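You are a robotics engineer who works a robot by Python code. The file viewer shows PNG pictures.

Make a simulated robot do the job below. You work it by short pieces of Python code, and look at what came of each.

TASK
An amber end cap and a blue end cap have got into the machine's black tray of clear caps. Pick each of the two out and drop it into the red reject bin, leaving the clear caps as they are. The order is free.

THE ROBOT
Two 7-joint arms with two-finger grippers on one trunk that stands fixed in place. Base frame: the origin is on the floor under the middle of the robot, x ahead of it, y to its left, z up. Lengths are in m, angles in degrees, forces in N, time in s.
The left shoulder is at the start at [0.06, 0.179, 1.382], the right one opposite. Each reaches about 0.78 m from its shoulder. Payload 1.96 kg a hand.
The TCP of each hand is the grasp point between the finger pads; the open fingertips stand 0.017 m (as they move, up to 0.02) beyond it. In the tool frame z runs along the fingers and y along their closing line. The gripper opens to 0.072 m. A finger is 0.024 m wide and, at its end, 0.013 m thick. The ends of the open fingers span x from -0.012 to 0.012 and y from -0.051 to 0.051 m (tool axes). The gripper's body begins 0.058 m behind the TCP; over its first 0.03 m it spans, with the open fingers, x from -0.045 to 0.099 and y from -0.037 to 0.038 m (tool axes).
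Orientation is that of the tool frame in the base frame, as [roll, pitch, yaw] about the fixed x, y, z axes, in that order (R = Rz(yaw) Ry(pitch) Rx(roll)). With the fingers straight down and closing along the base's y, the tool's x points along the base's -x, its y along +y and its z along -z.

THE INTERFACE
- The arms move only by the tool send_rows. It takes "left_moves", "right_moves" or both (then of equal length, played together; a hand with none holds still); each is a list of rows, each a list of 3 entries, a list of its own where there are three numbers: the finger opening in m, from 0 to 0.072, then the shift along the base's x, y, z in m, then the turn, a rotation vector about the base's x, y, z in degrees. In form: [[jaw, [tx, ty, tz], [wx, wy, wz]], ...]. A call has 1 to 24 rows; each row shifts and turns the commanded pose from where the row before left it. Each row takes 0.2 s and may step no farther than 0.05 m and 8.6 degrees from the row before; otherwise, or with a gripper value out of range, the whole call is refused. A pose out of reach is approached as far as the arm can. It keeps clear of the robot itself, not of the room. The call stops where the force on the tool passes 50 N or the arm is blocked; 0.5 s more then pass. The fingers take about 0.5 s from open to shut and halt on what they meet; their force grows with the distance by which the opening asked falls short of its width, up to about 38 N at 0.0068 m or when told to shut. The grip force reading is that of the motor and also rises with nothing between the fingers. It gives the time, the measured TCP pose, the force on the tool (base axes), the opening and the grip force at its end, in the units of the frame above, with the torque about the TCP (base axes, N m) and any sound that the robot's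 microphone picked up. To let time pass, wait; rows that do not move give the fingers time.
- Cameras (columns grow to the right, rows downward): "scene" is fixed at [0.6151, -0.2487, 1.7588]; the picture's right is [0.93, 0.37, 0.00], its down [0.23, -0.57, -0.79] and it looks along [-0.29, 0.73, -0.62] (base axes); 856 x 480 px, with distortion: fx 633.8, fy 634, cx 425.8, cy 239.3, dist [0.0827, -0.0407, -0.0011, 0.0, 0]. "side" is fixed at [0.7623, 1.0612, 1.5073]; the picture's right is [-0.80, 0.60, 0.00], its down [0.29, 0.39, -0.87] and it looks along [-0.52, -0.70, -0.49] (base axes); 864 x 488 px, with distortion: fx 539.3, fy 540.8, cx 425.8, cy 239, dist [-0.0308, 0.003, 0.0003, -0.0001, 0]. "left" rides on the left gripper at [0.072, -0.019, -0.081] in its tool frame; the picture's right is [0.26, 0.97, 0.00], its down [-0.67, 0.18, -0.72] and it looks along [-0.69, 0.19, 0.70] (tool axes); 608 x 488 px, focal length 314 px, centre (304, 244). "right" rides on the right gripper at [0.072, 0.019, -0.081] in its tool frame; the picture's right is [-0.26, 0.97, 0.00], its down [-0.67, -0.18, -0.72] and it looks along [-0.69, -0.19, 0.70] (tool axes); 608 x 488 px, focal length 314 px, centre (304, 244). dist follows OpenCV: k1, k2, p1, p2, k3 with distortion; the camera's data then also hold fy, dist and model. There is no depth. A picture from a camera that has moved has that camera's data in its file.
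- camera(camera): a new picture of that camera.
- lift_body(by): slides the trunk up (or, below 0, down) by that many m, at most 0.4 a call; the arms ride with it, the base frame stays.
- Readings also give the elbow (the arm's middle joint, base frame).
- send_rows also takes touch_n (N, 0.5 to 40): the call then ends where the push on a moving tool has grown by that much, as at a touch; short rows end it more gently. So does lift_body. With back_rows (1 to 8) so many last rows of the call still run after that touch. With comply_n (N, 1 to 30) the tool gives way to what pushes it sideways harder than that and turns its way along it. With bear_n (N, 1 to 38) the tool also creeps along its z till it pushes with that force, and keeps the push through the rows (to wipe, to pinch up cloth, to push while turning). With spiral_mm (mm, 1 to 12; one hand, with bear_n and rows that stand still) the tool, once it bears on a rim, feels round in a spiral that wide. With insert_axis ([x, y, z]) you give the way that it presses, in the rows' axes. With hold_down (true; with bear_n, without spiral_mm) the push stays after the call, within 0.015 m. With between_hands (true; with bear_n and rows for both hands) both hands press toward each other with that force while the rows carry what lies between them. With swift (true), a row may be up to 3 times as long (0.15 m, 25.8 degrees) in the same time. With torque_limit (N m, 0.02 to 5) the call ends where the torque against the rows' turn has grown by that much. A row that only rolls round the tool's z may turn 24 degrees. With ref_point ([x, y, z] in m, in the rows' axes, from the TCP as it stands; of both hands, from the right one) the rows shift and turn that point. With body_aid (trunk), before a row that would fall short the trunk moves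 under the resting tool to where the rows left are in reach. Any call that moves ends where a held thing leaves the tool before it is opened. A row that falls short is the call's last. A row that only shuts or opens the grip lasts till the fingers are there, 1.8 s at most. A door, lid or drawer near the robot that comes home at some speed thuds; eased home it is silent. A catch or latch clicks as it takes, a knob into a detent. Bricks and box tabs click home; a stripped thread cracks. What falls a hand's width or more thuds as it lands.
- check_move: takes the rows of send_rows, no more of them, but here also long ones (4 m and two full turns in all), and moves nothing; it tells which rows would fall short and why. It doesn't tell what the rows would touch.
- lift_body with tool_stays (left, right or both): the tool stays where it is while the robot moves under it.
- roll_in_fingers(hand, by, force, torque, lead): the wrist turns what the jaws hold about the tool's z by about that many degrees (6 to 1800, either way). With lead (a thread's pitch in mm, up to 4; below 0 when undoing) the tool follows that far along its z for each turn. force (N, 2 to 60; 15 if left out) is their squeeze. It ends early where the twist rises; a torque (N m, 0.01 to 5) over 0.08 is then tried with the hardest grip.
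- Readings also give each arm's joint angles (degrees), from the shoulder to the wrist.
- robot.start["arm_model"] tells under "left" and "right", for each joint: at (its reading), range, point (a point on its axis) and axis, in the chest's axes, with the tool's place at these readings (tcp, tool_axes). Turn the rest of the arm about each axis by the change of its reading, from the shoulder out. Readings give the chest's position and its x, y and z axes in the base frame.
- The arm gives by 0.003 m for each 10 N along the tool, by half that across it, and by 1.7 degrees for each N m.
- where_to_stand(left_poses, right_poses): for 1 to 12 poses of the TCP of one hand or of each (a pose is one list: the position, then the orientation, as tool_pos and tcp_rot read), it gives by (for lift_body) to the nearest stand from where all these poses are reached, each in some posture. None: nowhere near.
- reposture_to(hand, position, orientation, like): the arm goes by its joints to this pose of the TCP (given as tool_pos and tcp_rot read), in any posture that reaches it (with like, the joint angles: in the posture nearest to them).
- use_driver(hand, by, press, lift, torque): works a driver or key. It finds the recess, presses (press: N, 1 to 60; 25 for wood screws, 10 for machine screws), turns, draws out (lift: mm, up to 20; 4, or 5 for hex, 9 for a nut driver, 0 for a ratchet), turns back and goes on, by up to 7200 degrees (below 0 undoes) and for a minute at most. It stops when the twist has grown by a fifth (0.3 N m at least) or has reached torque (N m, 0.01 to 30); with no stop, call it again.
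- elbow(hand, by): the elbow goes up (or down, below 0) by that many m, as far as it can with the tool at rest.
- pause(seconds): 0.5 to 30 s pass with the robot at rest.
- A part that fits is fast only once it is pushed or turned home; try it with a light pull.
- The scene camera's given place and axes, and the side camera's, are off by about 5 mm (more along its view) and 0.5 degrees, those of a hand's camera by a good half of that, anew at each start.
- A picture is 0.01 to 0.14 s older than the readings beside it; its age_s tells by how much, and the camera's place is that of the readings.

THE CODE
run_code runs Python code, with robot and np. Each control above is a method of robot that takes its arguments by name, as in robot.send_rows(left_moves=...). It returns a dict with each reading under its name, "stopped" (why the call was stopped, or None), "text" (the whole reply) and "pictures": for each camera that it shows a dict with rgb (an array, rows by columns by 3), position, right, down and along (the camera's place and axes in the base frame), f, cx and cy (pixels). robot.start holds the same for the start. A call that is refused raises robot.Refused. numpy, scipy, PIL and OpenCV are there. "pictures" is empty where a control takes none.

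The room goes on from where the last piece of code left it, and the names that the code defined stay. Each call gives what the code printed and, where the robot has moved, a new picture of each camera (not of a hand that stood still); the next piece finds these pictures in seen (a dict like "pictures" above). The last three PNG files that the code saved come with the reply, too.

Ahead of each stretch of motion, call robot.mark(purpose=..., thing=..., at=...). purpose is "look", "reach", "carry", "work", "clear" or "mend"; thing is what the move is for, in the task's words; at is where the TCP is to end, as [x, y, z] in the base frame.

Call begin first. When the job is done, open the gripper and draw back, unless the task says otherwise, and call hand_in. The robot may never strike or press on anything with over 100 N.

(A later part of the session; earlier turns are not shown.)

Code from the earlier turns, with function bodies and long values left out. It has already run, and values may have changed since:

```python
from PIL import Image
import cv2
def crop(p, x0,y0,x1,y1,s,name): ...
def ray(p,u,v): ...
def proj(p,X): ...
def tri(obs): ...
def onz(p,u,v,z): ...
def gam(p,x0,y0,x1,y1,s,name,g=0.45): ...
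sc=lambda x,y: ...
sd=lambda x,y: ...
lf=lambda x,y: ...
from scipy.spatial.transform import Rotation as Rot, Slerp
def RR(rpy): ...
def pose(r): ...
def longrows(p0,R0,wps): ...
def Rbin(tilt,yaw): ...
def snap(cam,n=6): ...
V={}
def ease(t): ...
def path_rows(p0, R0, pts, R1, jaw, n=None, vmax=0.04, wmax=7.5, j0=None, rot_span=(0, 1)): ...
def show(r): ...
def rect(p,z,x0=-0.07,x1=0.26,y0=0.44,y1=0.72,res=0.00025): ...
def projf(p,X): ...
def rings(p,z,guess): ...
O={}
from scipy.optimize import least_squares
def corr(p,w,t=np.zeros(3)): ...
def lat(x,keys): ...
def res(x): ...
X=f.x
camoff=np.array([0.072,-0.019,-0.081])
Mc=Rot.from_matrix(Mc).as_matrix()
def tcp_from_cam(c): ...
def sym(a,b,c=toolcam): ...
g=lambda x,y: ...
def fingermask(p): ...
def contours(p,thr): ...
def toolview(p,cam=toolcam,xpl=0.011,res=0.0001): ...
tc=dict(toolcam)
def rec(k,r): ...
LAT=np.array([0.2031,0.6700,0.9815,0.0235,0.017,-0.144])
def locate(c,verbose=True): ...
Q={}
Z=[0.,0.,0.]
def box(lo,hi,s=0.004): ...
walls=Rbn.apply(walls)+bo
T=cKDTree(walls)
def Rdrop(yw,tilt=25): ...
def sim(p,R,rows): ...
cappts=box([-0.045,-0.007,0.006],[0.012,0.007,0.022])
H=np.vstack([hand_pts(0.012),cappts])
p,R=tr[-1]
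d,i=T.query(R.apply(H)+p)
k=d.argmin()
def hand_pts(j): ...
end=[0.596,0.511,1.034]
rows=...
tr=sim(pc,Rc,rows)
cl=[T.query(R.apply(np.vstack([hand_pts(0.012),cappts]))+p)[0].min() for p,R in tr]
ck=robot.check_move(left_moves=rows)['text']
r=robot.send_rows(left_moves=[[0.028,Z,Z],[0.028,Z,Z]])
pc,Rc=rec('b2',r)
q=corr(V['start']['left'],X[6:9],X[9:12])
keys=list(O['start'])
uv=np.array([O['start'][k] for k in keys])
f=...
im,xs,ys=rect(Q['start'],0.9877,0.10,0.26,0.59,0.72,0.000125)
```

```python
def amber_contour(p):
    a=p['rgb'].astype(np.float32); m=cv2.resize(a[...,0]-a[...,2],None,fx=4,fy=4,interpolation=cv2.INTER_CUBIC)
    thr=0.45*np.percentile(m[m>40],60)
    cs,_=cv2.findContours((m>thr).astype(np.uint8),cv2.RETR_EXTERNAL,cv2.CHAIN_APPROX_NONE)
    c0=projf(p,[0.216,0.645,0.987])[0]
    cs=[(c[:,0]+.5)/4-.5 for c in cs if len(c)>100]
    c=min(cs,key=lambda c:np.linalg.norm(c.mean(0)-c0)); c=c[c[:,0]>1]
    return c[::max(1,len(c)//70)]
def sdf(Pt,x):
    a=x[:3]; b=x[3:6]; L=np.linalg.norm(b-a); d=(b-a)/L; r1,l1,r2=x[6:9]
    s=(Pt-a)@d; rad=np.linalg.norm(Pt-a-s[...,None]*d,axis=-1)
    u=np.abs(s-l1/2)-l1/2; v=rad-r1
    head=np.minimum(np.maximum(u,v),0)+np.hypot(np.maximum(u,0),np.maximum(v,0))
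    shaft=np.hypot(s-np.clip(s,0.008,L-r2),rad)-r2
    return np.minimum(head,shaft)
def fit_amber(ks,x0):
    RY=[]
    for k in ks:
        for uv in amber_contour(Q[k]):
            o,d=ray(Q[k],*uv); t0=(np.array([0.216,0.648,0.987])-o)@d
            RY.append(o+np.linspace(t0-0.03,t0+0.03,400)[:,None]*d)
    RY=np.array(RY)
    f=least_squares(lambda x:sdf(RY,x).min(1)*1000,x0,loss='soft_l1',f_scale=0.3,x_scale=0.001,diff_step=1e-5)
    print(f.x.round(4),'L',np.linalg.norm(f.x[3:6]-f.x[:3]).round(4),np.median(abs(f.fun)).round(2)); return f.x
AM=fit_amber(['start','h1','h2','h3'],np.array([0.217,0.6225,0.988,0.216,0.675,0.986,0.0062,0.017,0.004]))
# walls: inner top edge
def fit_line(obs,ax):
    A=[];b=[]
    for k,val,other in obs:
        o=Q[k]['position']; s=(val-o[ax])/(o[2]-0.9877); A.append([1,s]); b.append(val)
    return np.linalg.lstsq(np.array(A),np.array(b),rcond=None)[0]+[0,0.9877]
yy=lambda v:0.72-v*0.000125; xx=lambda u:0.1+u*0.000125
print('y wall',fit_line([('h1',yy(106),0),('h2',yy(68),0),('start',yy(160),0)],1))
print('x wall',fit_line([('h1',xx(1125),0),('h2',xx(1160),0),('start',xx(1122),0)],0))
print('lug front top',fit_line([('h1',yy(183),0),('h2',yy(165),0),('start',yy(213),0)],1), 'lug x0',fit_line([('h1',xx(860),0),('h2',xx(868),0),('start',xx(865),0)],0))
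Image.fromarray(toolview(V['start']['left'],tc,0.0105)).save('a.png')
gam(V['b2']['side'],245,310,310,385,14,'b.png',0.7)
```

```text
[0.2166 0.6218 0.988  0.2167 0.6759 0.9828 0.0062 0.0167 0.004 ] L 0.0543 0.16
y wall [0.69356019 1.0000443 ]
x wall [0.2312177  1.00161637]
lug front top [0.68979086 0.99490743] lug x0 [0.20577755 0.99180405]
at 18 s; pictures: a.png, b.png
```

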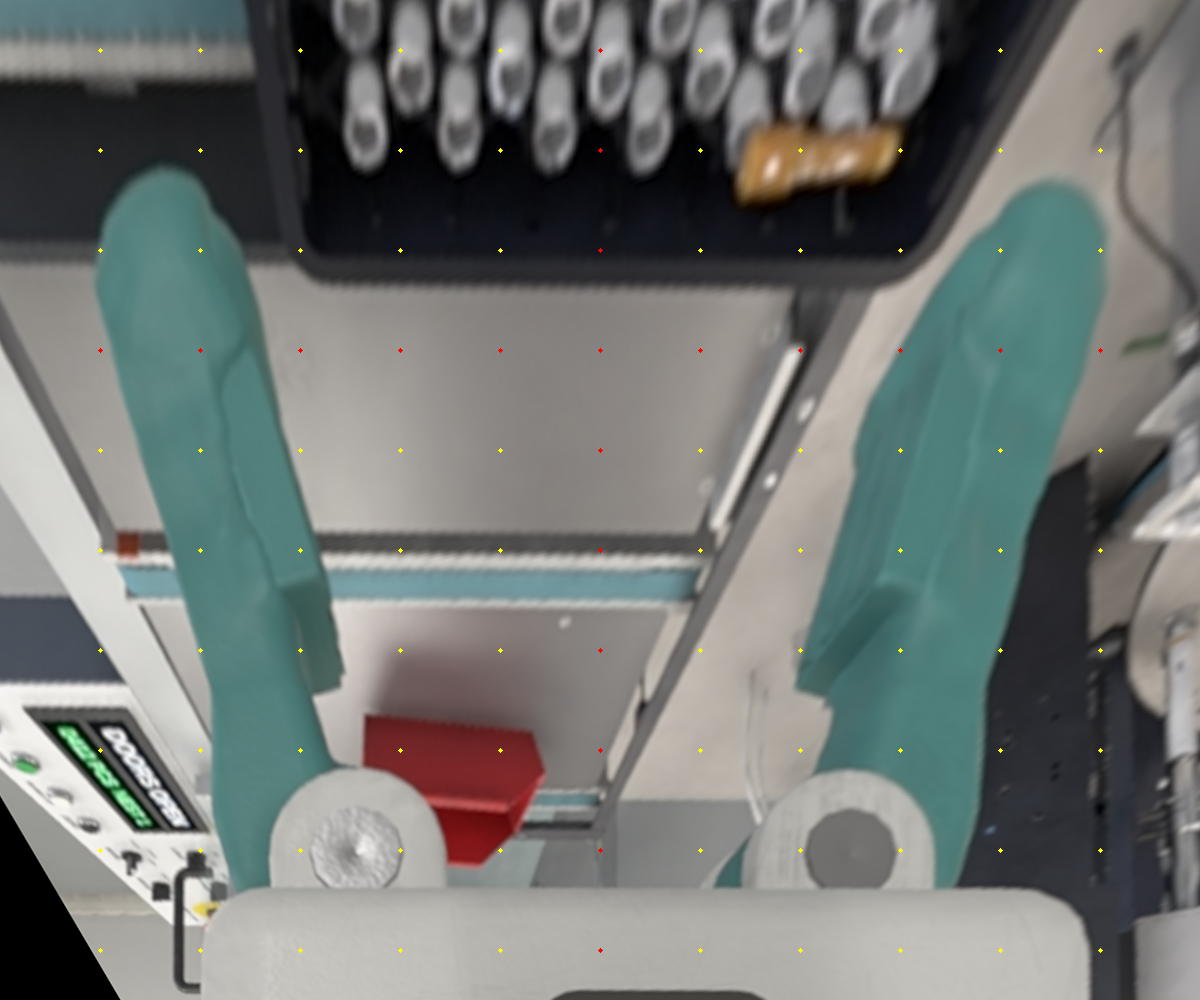

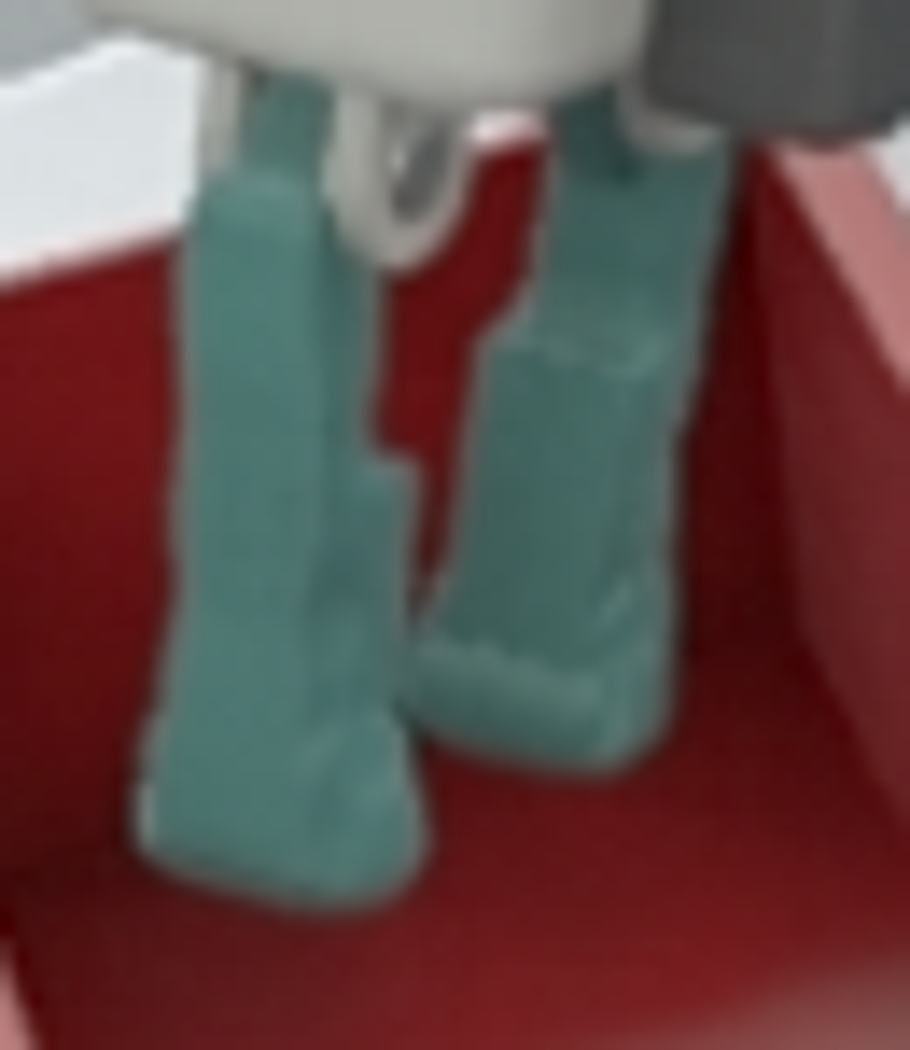

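```python
Ramb=Rot.from_euler('x',-4,degrees=True)*RR([180,0,0])
hov=[0.2166,0.649,1.036]
rows=path_rows(pc,Rc,[[0.592,0.508,1.11],[0.585,0.505,1.14],[0.42,0.58,1.11],[0.22,0.648,1.12],[0.2166,0.649,1.09],hov],Ramb,0.058,n=22,rot_span=(0.1,0.9))
for i in range(6): rows[i][0]=0.028
tr=sim(pc,Rc,rows)
cl=[T.query(R.apply(hand_pts(rw[0]))+p)[0].min() for (p,R),rw in zip(tr,rows)]
print(np.round(cl[:10],3))
ck=robot.check_move(left_moves=rows+[[0.058,[0,0,-0.037],Z]])['text']; print(ck)
if min(cl)>0.010 and 'every row' in ck:
    robot.mark(purpose='reach',thing='amber end cap',at=[0.2166,0.6497,1.001])
    r=robot.send_rows(left_moves=rows); show(r)
    pc,Rc=rec('a1',r)
    Q['a1'],pl,Rl=locate(V['a1']['left'])
    Image.fromarray(toolview(V['a1']['left'],tc,0.0105)).save('a.png')
    im,xs,ys=rect(Q['a1'],0.9877,0.10,0.26,0.59,0.72,0.000125); Image.fromarray((255*(np.clip(im,0,255)/255)**0.6).astype(np.uint8)).save('b.png')
    gam(V['a1']['left'],110,40,450,320,4,'c.png',0.6)
```

```text
[0.013 0.015 0.022 0.027 0.033 0.044 0.05  0.067 0.084 0.103]
every row is in reach
{'stopped': None, 'clock': 23.1, 'left_tool_pos': [0.2151, 0.6478, 1.0376], 'left_tcp_rot': [176.2, -0.1, -0.3], 'left_force': [0.3, 0.0, -0.5], 'left_wrist_torque': [0.03, 0.03, 0.02], 'left_width': 0.058, 'left_finger_force': 0.0, 'left_joint angles': [58.7, 74.1, -22.5, 66.2, 31.4, 49.2, 91.4], 'left_elbow': [0.1895, 0.4151, 1.4246], "left joints allow a turn about the tool's z of": [300.0, -80.0], 'chest position': [-0.0, 0.0026, 1.3821]}
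tcp by cam [0.2145 0.6476 1.0361] [176.11  -0.2   -0.3 ]
22 rings, med err 0.4 TCP [0.2124 0.647  1.0362] [176.42  -0.33  -0.37]
at 23 s; pictures: scene, left, side, a.png, b.png, c.png
```

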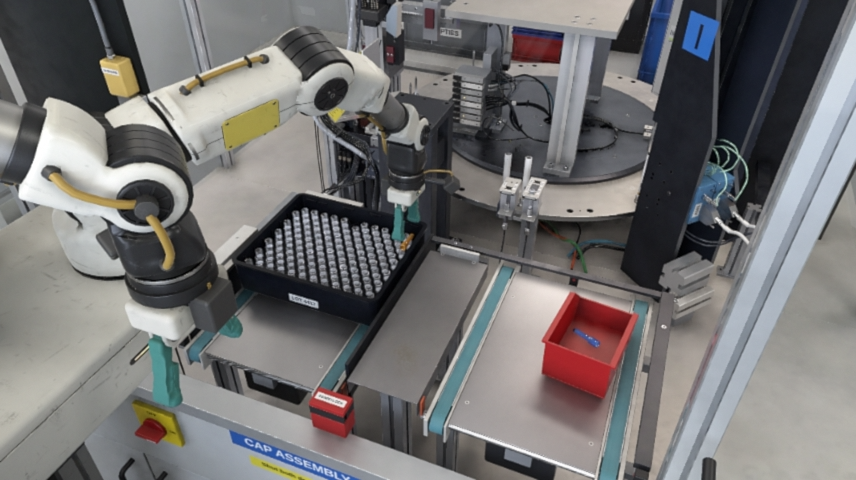

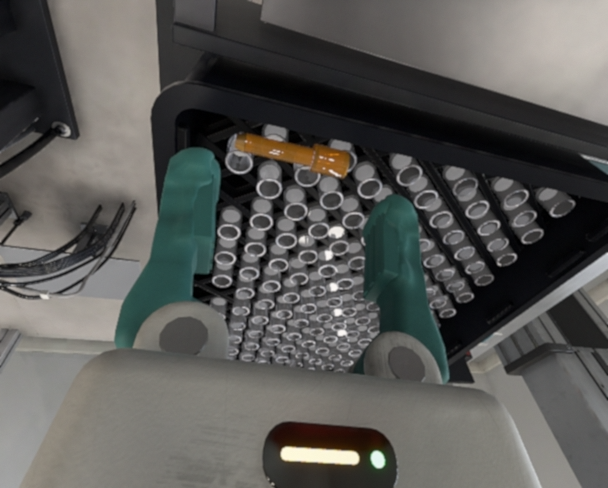

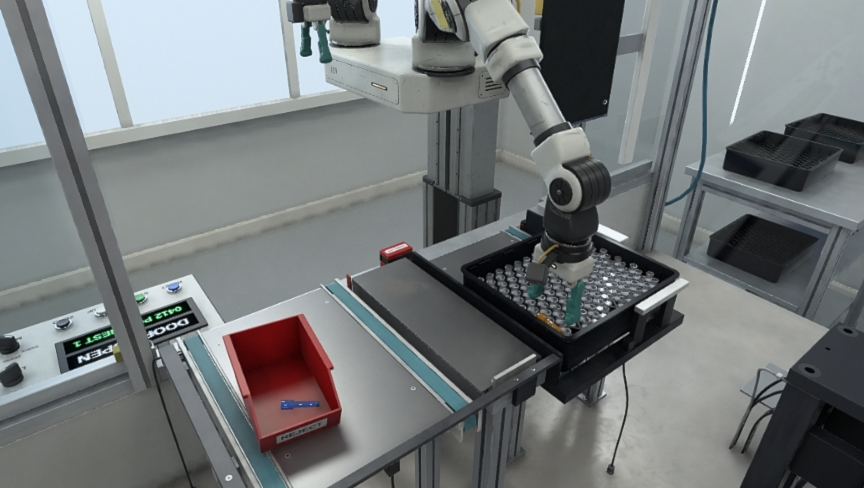

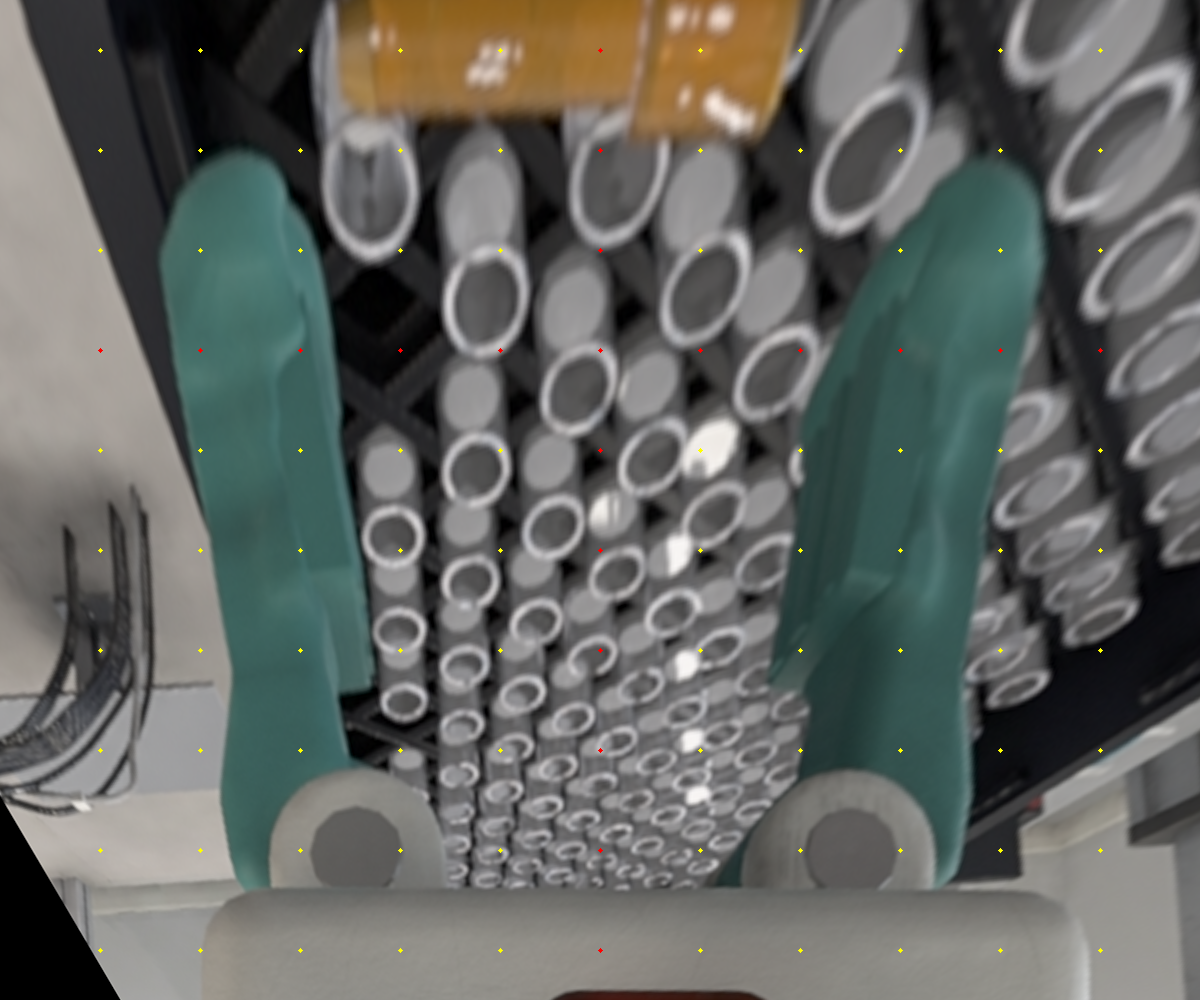

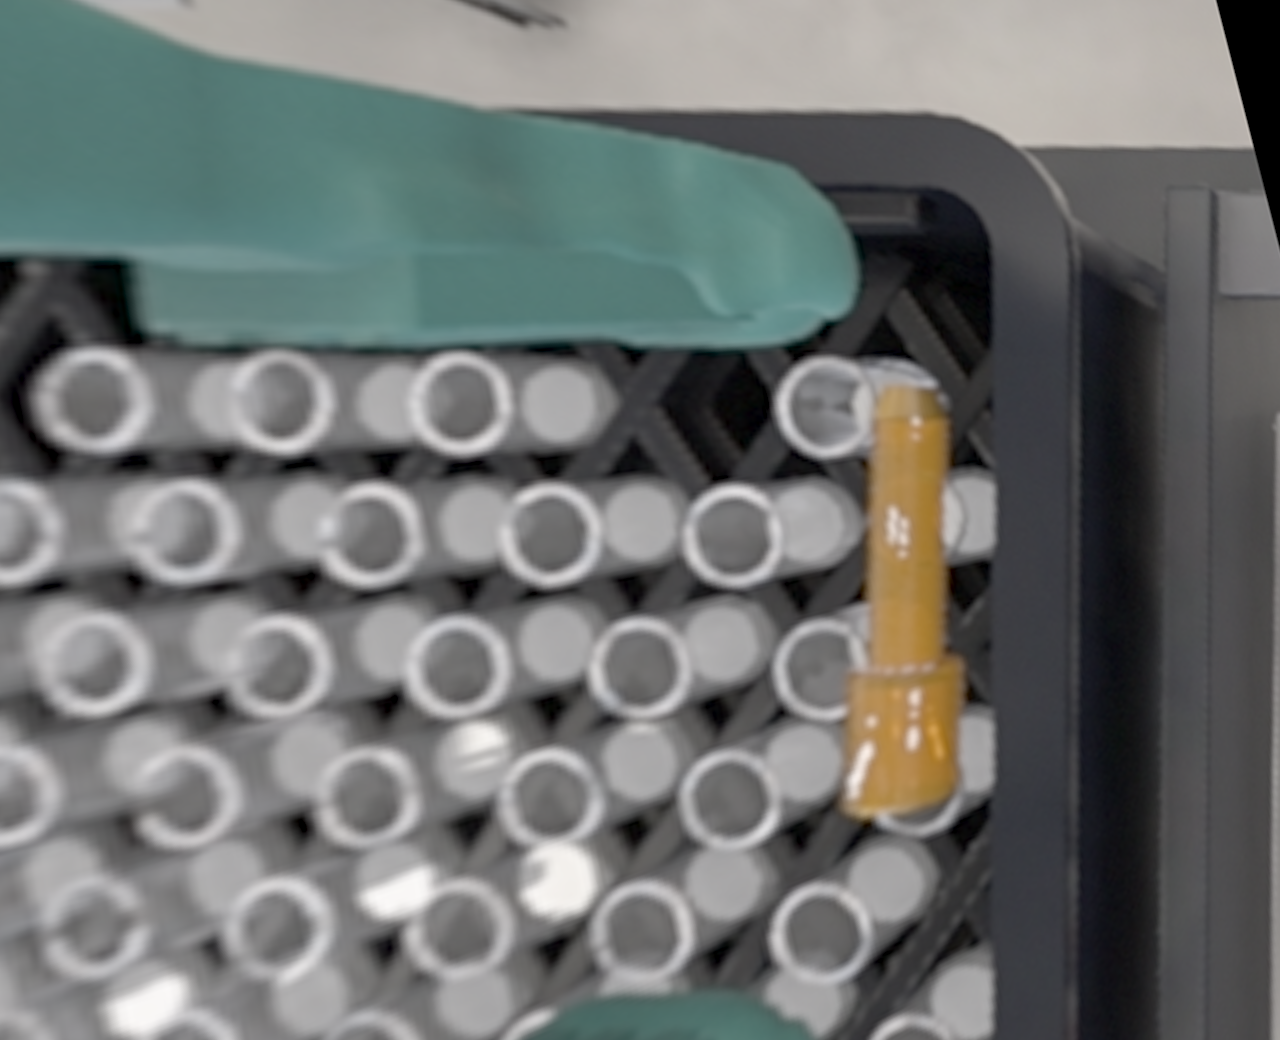

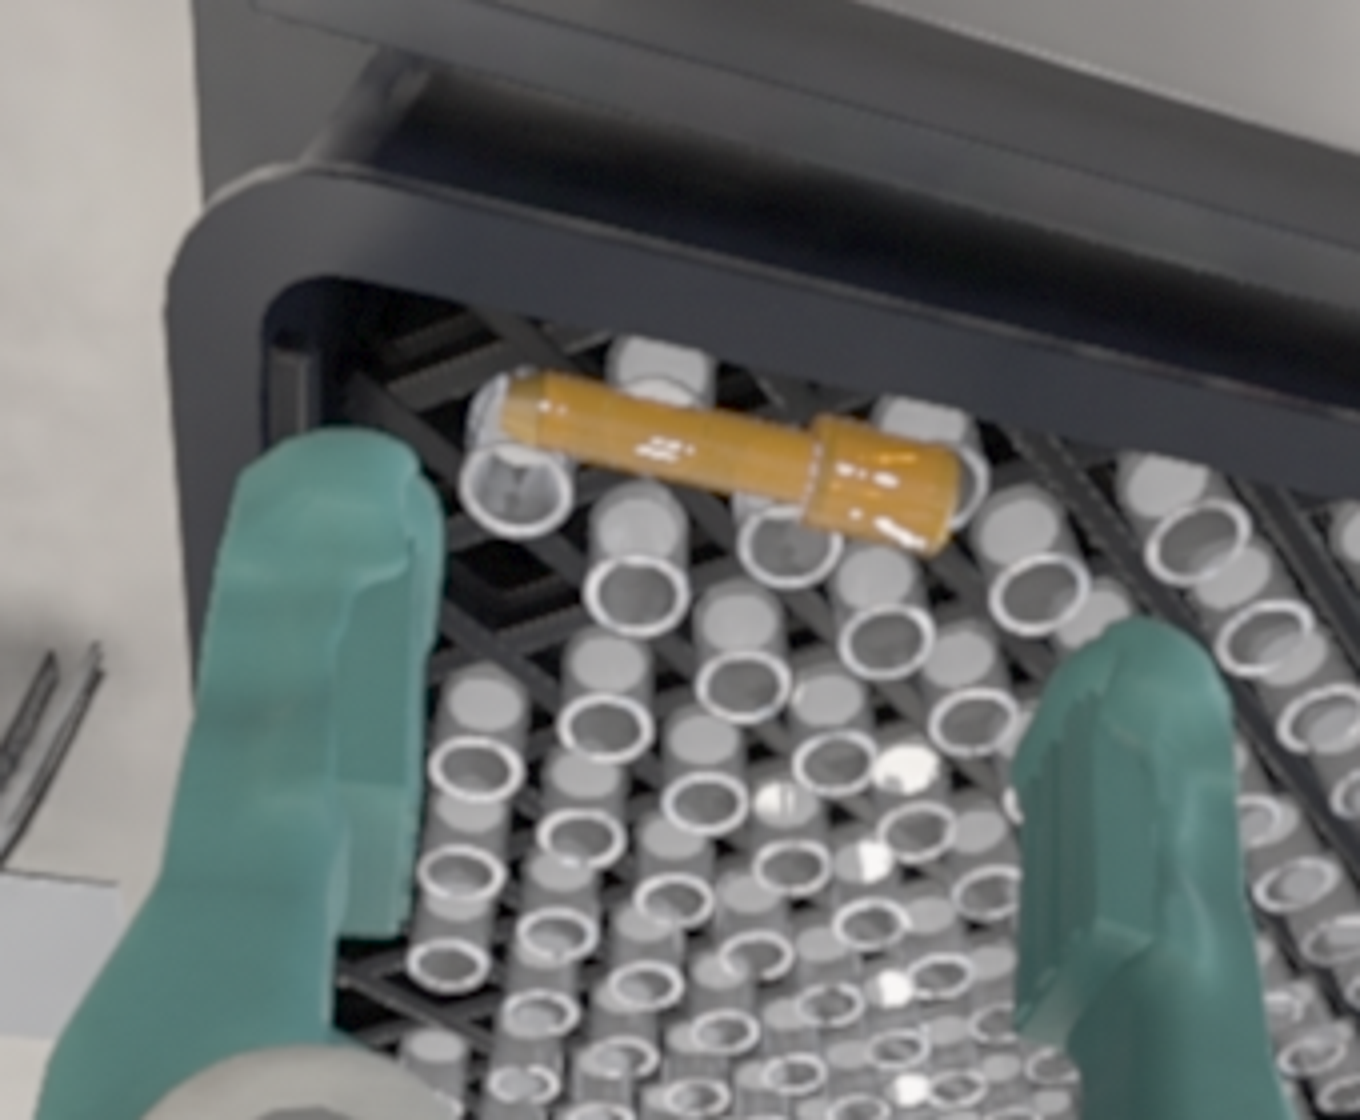

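```python
def locate(c,q=None,verbose=True):
    if q is None: q=corr(c,X[6:9],Mc.T@(tc['position']-camoff)); q['position']=q['position']+BIAS
    for it in range(4):
        def guess(i,j):
            w=lat(LAT,[(i,j)])[0]; return (w[0]+0.07)/0.00025,(0.72-w[1])/0.00025
        o=rings(q,LAT[2],guess); o={k:v for k,v in o.items() if v[1]<335}; keys=list(o); uv=np.array([o[k] for k in keys])
        f=least_squares(lambda e:(projf(corr(q,e[:3],e[3:]),lat(LAT,keys))-uv).ravel(),np.zeros(6),loss='cauchy',f_scale=0.6,x_scale='jac')
        q=corr(q,f.x[:3],f.x[3:])
    M=Rot.from_matrix(np.stack([q['right'],q['down'],q['along']],1)); R=M*Rot.from_matrix(Mc).inv()
    p=q['position']-R.apply(tc['position'])
    if verbose: print(len(keys),'rings, med err',np.median(abs(f.fun)).round(2),'TCP',p.round(4),R.as_euler('xyz',degrees=True).round(2))
    return q,p,R
BIAS=np.array([-0.0018,0,0])
Q['a1'],pl,Rl=locate(V['a1']['left'])
def sdf(Pt,x):
    a=x[:3]; b=x[3:6]; L=np.linalg.norm(b-a); d=(b-a)/L; r1,l1,r2=x[6:9]
    s=(Pt-a)@d; rad=np.linalg.norm(Pt-a-s[...,None]*d,axis=-1)
    u=np.abs(s-l1/2)-l1/2; v=rad-r1
    head=np.minimum(np.maximum(u,v),0)+np.hypot(np.maximum(u,0),np.maximum(v,0))
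    u=np.abs(s-L/2-0.002)-(L/2-0.002); v=rad-(r2-0.4*np.clip(s-(L-0.004),0,1))
    shaft=np.minimum(np.maximum(u,v),0)+np.hypot(np.maximum(u,0),np.maximum(v,0))
    return np.minimum(head,shaft)
AM=fit_amber(['start','h1','h2','a1','a1'],np.array([0.216,0.6215,0.989,0.215,0.672,0.987,0.0062,0.017,0.004]))
im,xs,ys=rect(Q['a1'],0.9877,0.10,0.26,0.59,0.72,0.000125); Image.fromarray((255*(np.clip(im,0,255)/255)**0.6).astype(np.uint8)).save('b.png')
def overlay(q,name,box_=(110,40,450,320),s=4,extra=None):
    x0,y0,x1,y1=box_
    a=(255*(q['rgb']/255.)**0.6).astype(np.uint8)
    im=np.array(Image.fromarray(a).crop(box_).resize(((x1-x0)*s,(y1-y0)*s),Image.BICUBIC))
    th=np.linspace(0,2*np.pi,20)
    for j in range(8):
        for i in range(-6,1):
            w=lat(LAT,[(i+0.5*(j%2),j)])[0]
            for uv in projf(q,w+0.0057*np.stack([np.cos(th),np.sin(th),0*th],1)):
                cv2.circle(im,(int((uv[0]+.5-x0)*s),int((uv[1]+.5-y0)*s)),1,(255,0,0),-1)
    if extra is not None:
        for uv in projf(q,extra): cv2.circle(im,(int((uv[0]+.5-x0)*s),int((uv[1]+.5-y0)*s)),3,(0,0,255),-1)
    Image.fromarray(im).save(name)
overlay(Q['a1'],'a.png',extra=AM[:6].reshape(2,3))
```

```text
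19 rings, med err 0.38 TCP [0.214  0.6463 1.0328] [176.24   1.26  -0.59]
[0.2159 0.621  0.9891 0.215  0.6731 0.9857 0.006  0.0162 0.0039] L 0.0522 0.2
at 23 s; pictures: b.png, a.png
```

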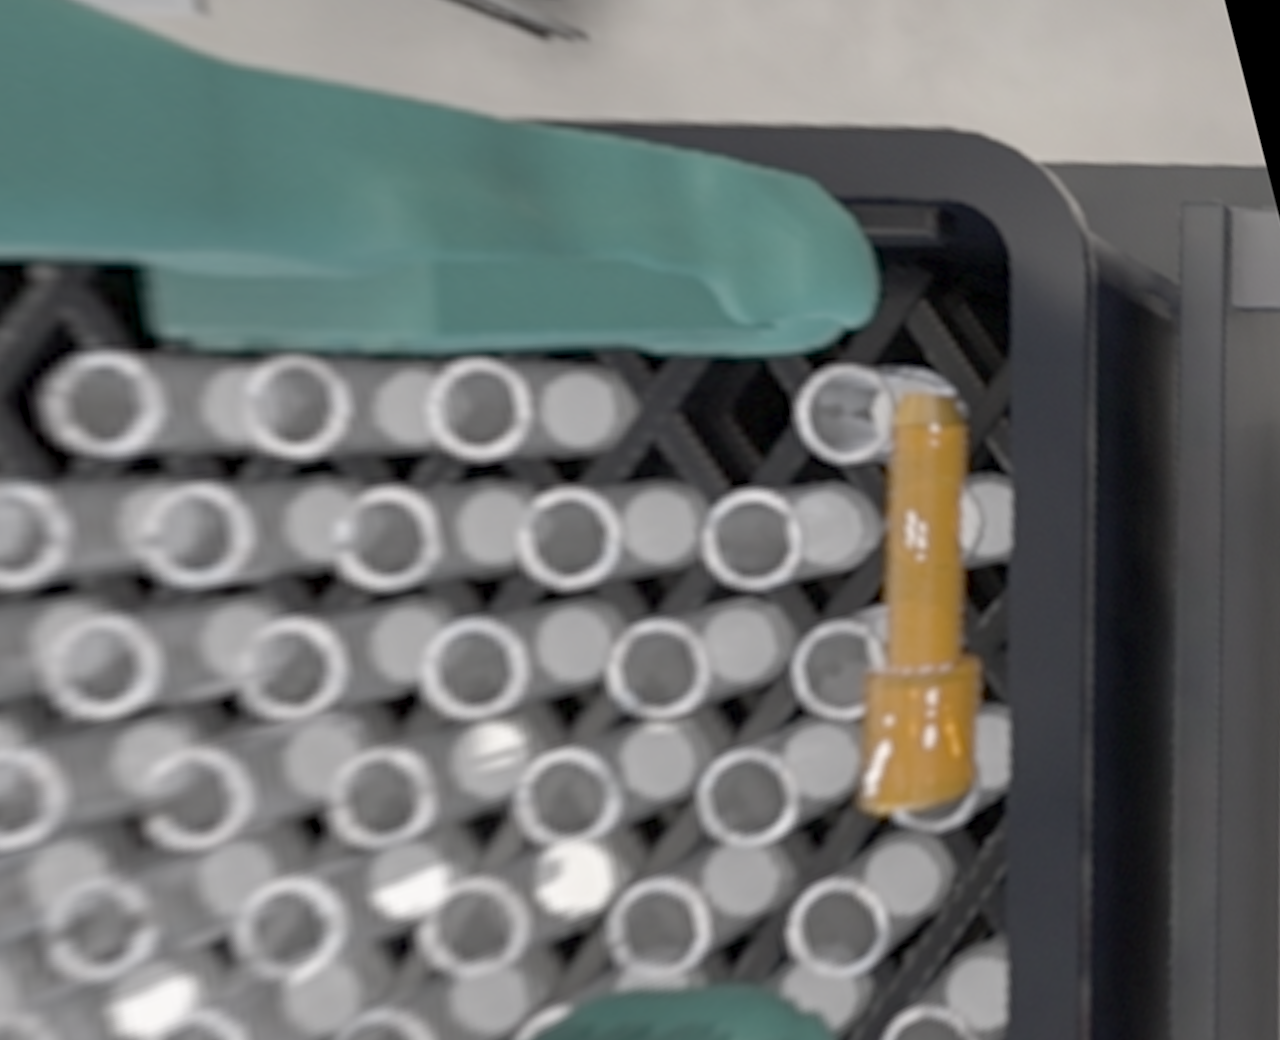

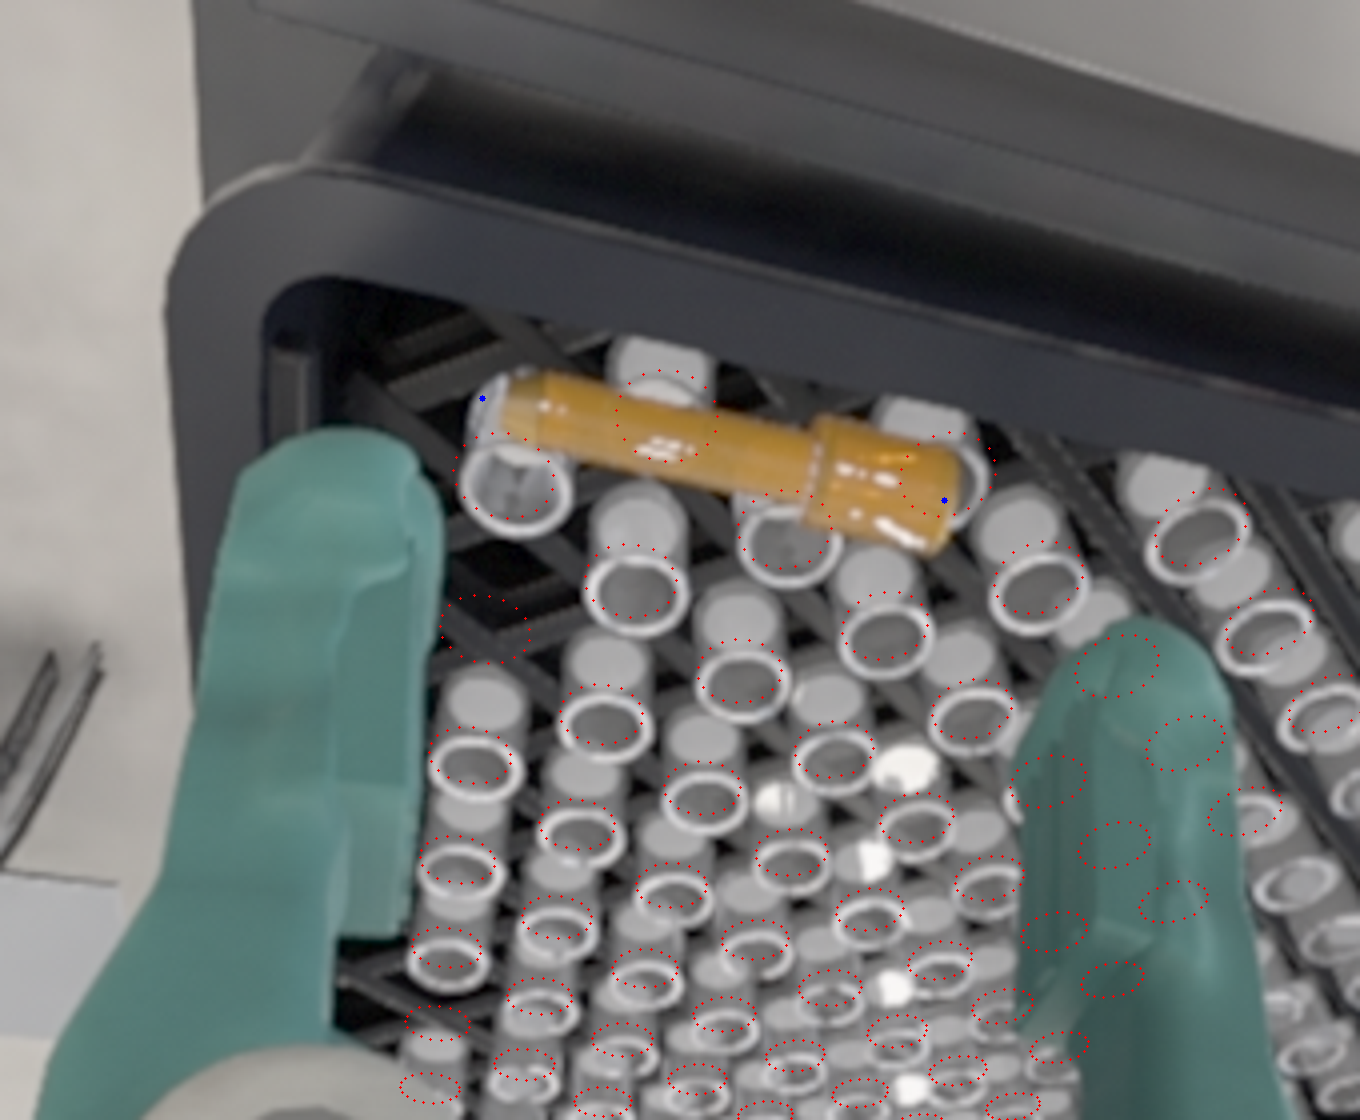

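```python
from scipy.ndimage import map_coordinates
def coarse(q):
    g=q['rgb'].mean(2); sat=cv2.dilate((q['rgb'].max(2)-q['rgb'].min(2)).astype(np.float32),np.ones((9,9)))
    keys=[(i+0.5*(j%2),j) for j in range(12) for i in range(-6,1)]
    W=lat(LAT,keys); uv=projf(q,W); ok=(uv[:,0]>15)&(uv[:,0]<590)&(uv[:,1]>15)&(uv[:,1]<320)
    W=W[ok]; uv=uv[ok]; W=W[sat[uv[:,1].astype(int),uv[:,0].astype(int)]<15]
    th=np.linspace(0,2*np.pi,16,endpoint=False); c=np.stack([np.cos(th),np.sin(th),0*th],1)
    Ps=[(W[:,None]+r_*c).reshape(-1,3) for r_ in(0.0057,0.004,0.0074)]
    best=(-1e9,None)
    for dx in np.arange(-0.006,0.0061,0.0005):
        for dy in np.arange(-0.005,0.0051,0.0005):
            for dz in np.arange(-0.004,0.0041,0.001):
                d=np.array([dx,dy,dz]); s=0
                for Pp,w in zip(Ps,(1,-.5,-.5)):
                    u=projf(q,Pp-d); s+=w*map_coordinates(g,u.T[::-1],order=1).mean()
                if s>best[0]: best=(s,d)
    print('coarse',best); q=dict(q); q['position']=q['position']+best[1]; return q
def locate2(c):
    return locate(c,coarse(corr(c,X[6:9],Mc.T@(tc['position']-camoff))))
Q['a1'],pl,Rl=locate2(V['a1']['left'])
AM=fit_amber(['start','h1','h2','a1','a1'],np.array([0.216,0.6215,0.989,0.215,0.672,0.987,0.0062,0.017,0.004]))
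im,xs,ys=rect(Q['a1'],0.9877,0.10,0.26,0.59,0.72,0.000125); Image.fromarray((255*(np.clip(im,0,255)/255)**0.6).astype(np.uint8)).save('b.png')
overlay(Q['a1'],'a.png',extra=AM[:6].reshape(2,3)); print(Q['a1']['position'])
```

```text
coarse (np.float64(48.42182672469592), array([ 0.001 ,  0.0005, -0.002 ]))
67 rings, med err 0.14 TCP [0.215  0.6479 1.034 ] [176.21  -0.29  -0.12]
[0.2168 0.6217 0.9876 0.2157 0.6737 0.9845 0.0061 0.0165 0.004 ] L 0.0521 0.17
[0.28761612 0.66942844 1.11407675]
at 23 s; pictures: b.png, a.png
```

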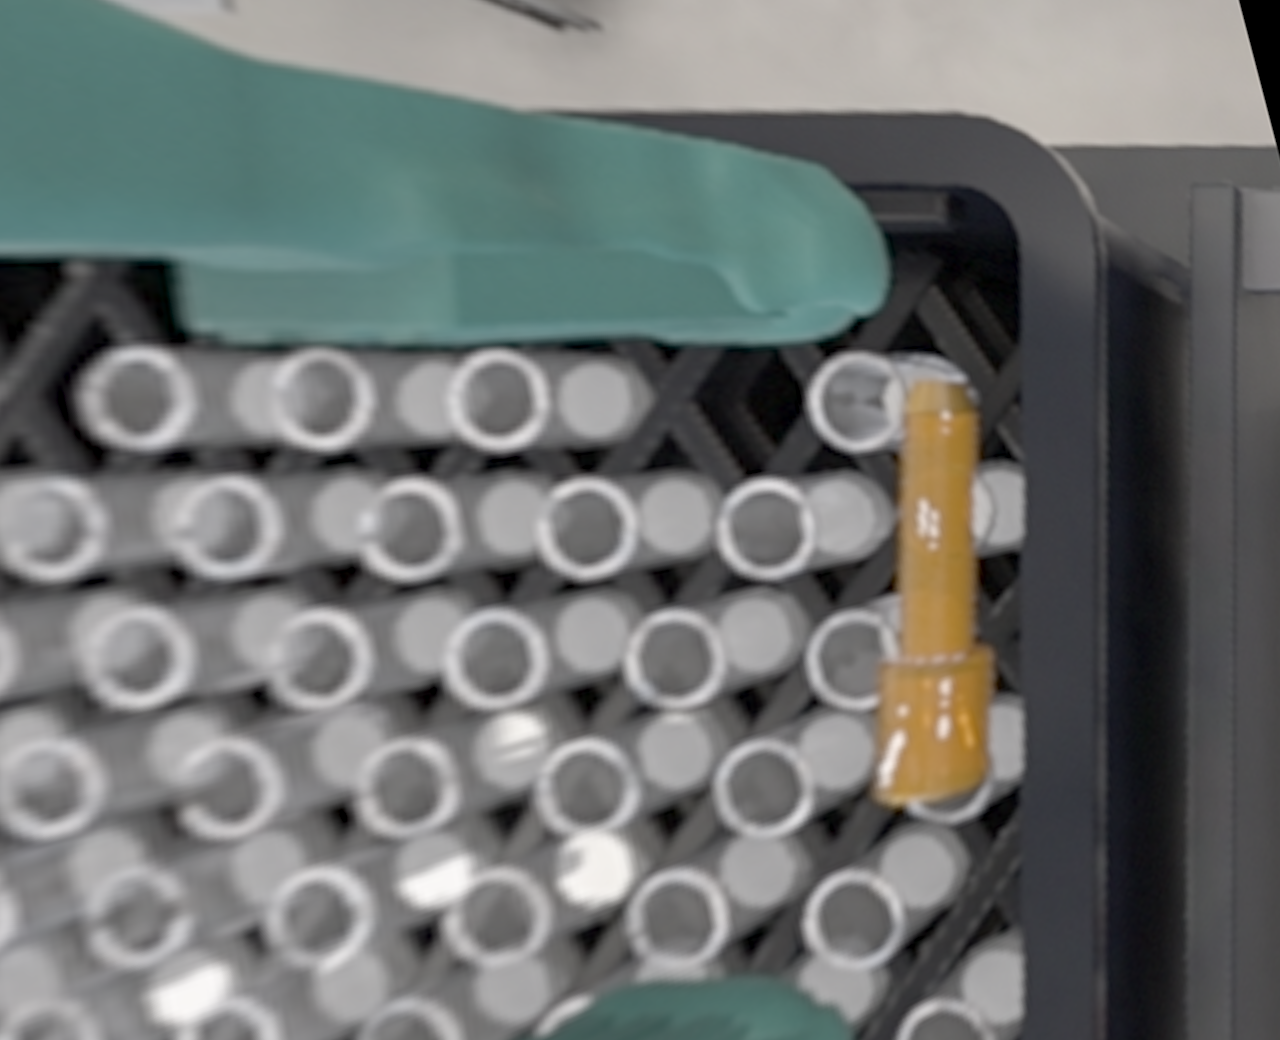

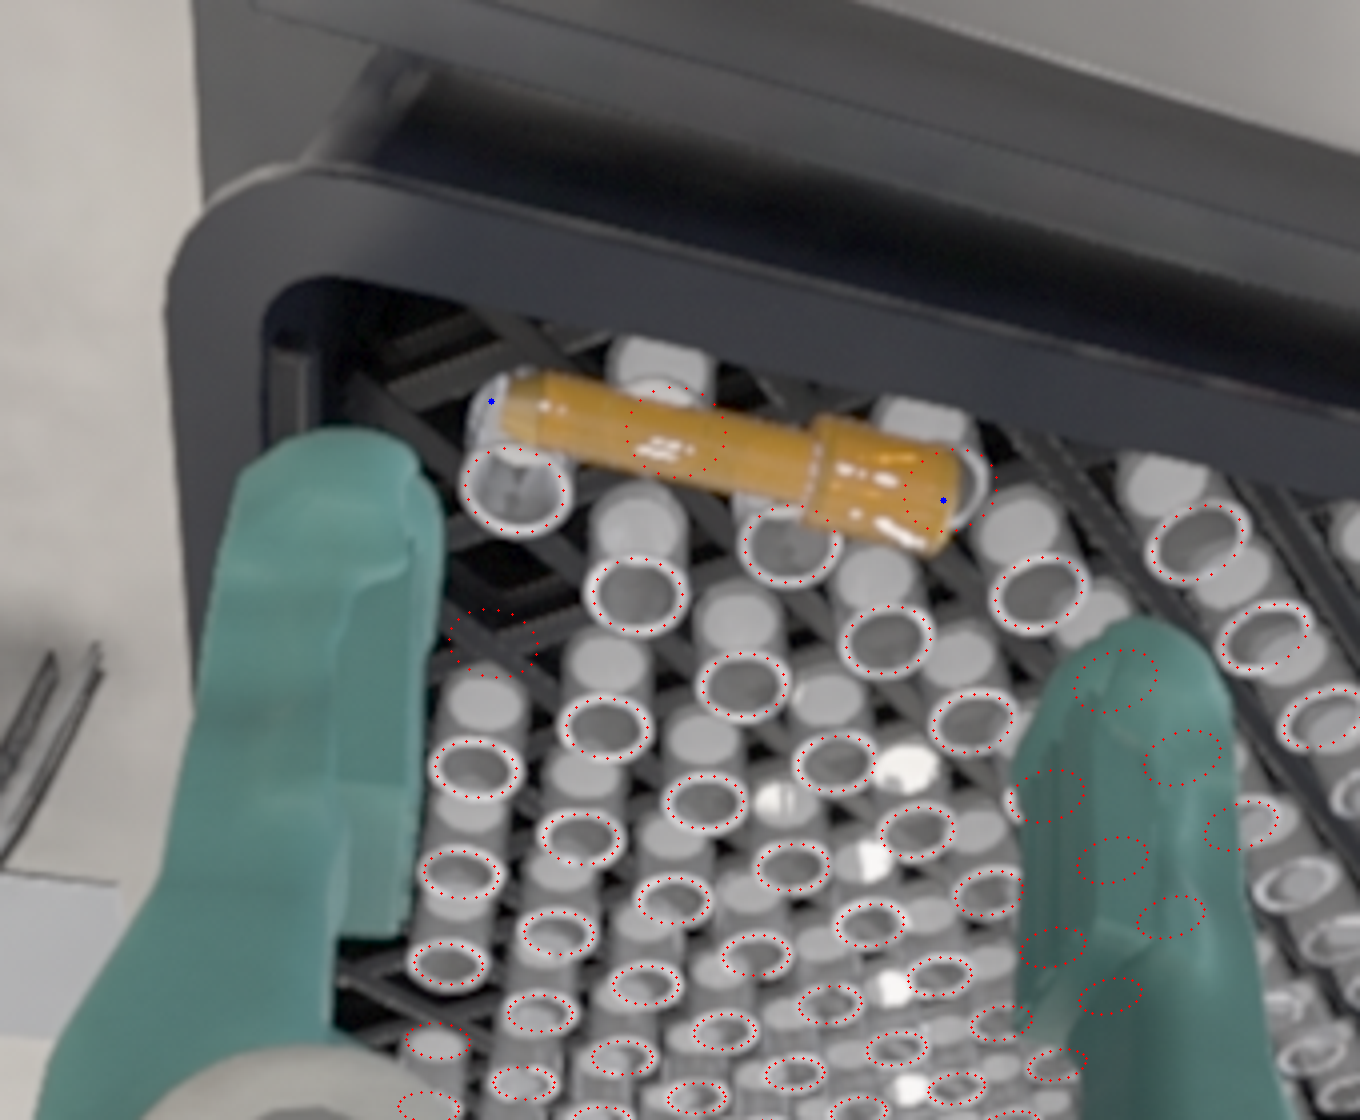

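```python
tgt=np.array([0.2186,0.6479,1.013])
rows=path_rows(pl,Rl,[[0.2186,0.6479,1.030],[0.2186,0.6479,1.025],tgt],Rl,0.055,n=7)
r=robot.send_rows(left_moves=rows,touch_n=2.5); show(r)
pc,Rc=rec('a2',r)
Q['a2'],pl,Rl=locate2(V['a2']['left'])
AM[3:6]=[0.2157,0.6726,0.9847]
print('cap ends in tool frame',Rl.inv().apply(AM[:6].reshape(2,3)-pl).round(4))
Image.fromarray(toolview(V['a2']['left'],tc,0.0105)).save('a.png')
overlay(Q['a2'],'b.png',extra=AM[:6].reshape(2,3))
gam(V['a2']['scene'],370,195,450,275,12,'c.png',0.6)
```

```text
{'stopped': None, 'clock': 24.9, 'left_tool_pos': [0.219, 0.6494, 1.0162], 'left_tcp_rot': [175.9, -0.2, 0.2], 'left_force': [0.2, 0.0, 0.4], 'left_wrist_torque': [0.03, 0.01, 0.02], 'left_width': 0.0549, 'left_finger_force': 0.0, 'left_joint angles': [59.1, 78.3, -22.2, 61.7, 31.8, 49.3, 93.0], 'left_elbow': [0.1885, 0.4181, 1.4009], "left joints allow a turn about the tool's z of": [300.0, -80.0], 'chest position': [-0.0, 0.0026, 1.3821]}
tcp by cam [0.2188 0.6496 1.0165] [176.1   -0.13   0.29]
coarse (np.float64(49.26591612518433), array([ 0.001 ,  0.0005, -0.003 ]))
50 rings, med err 0.19 TCP [0.2198 0.65   1.0139] [176.17  -0.3    0.39]
cap ends in tool frame [[-0.0033  0.0265  0.028 ]
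 [-0.0041 -0.0245  0.0276]]
at 25 s; pictures: scene, left, side, a.png, b.png, c.png
```

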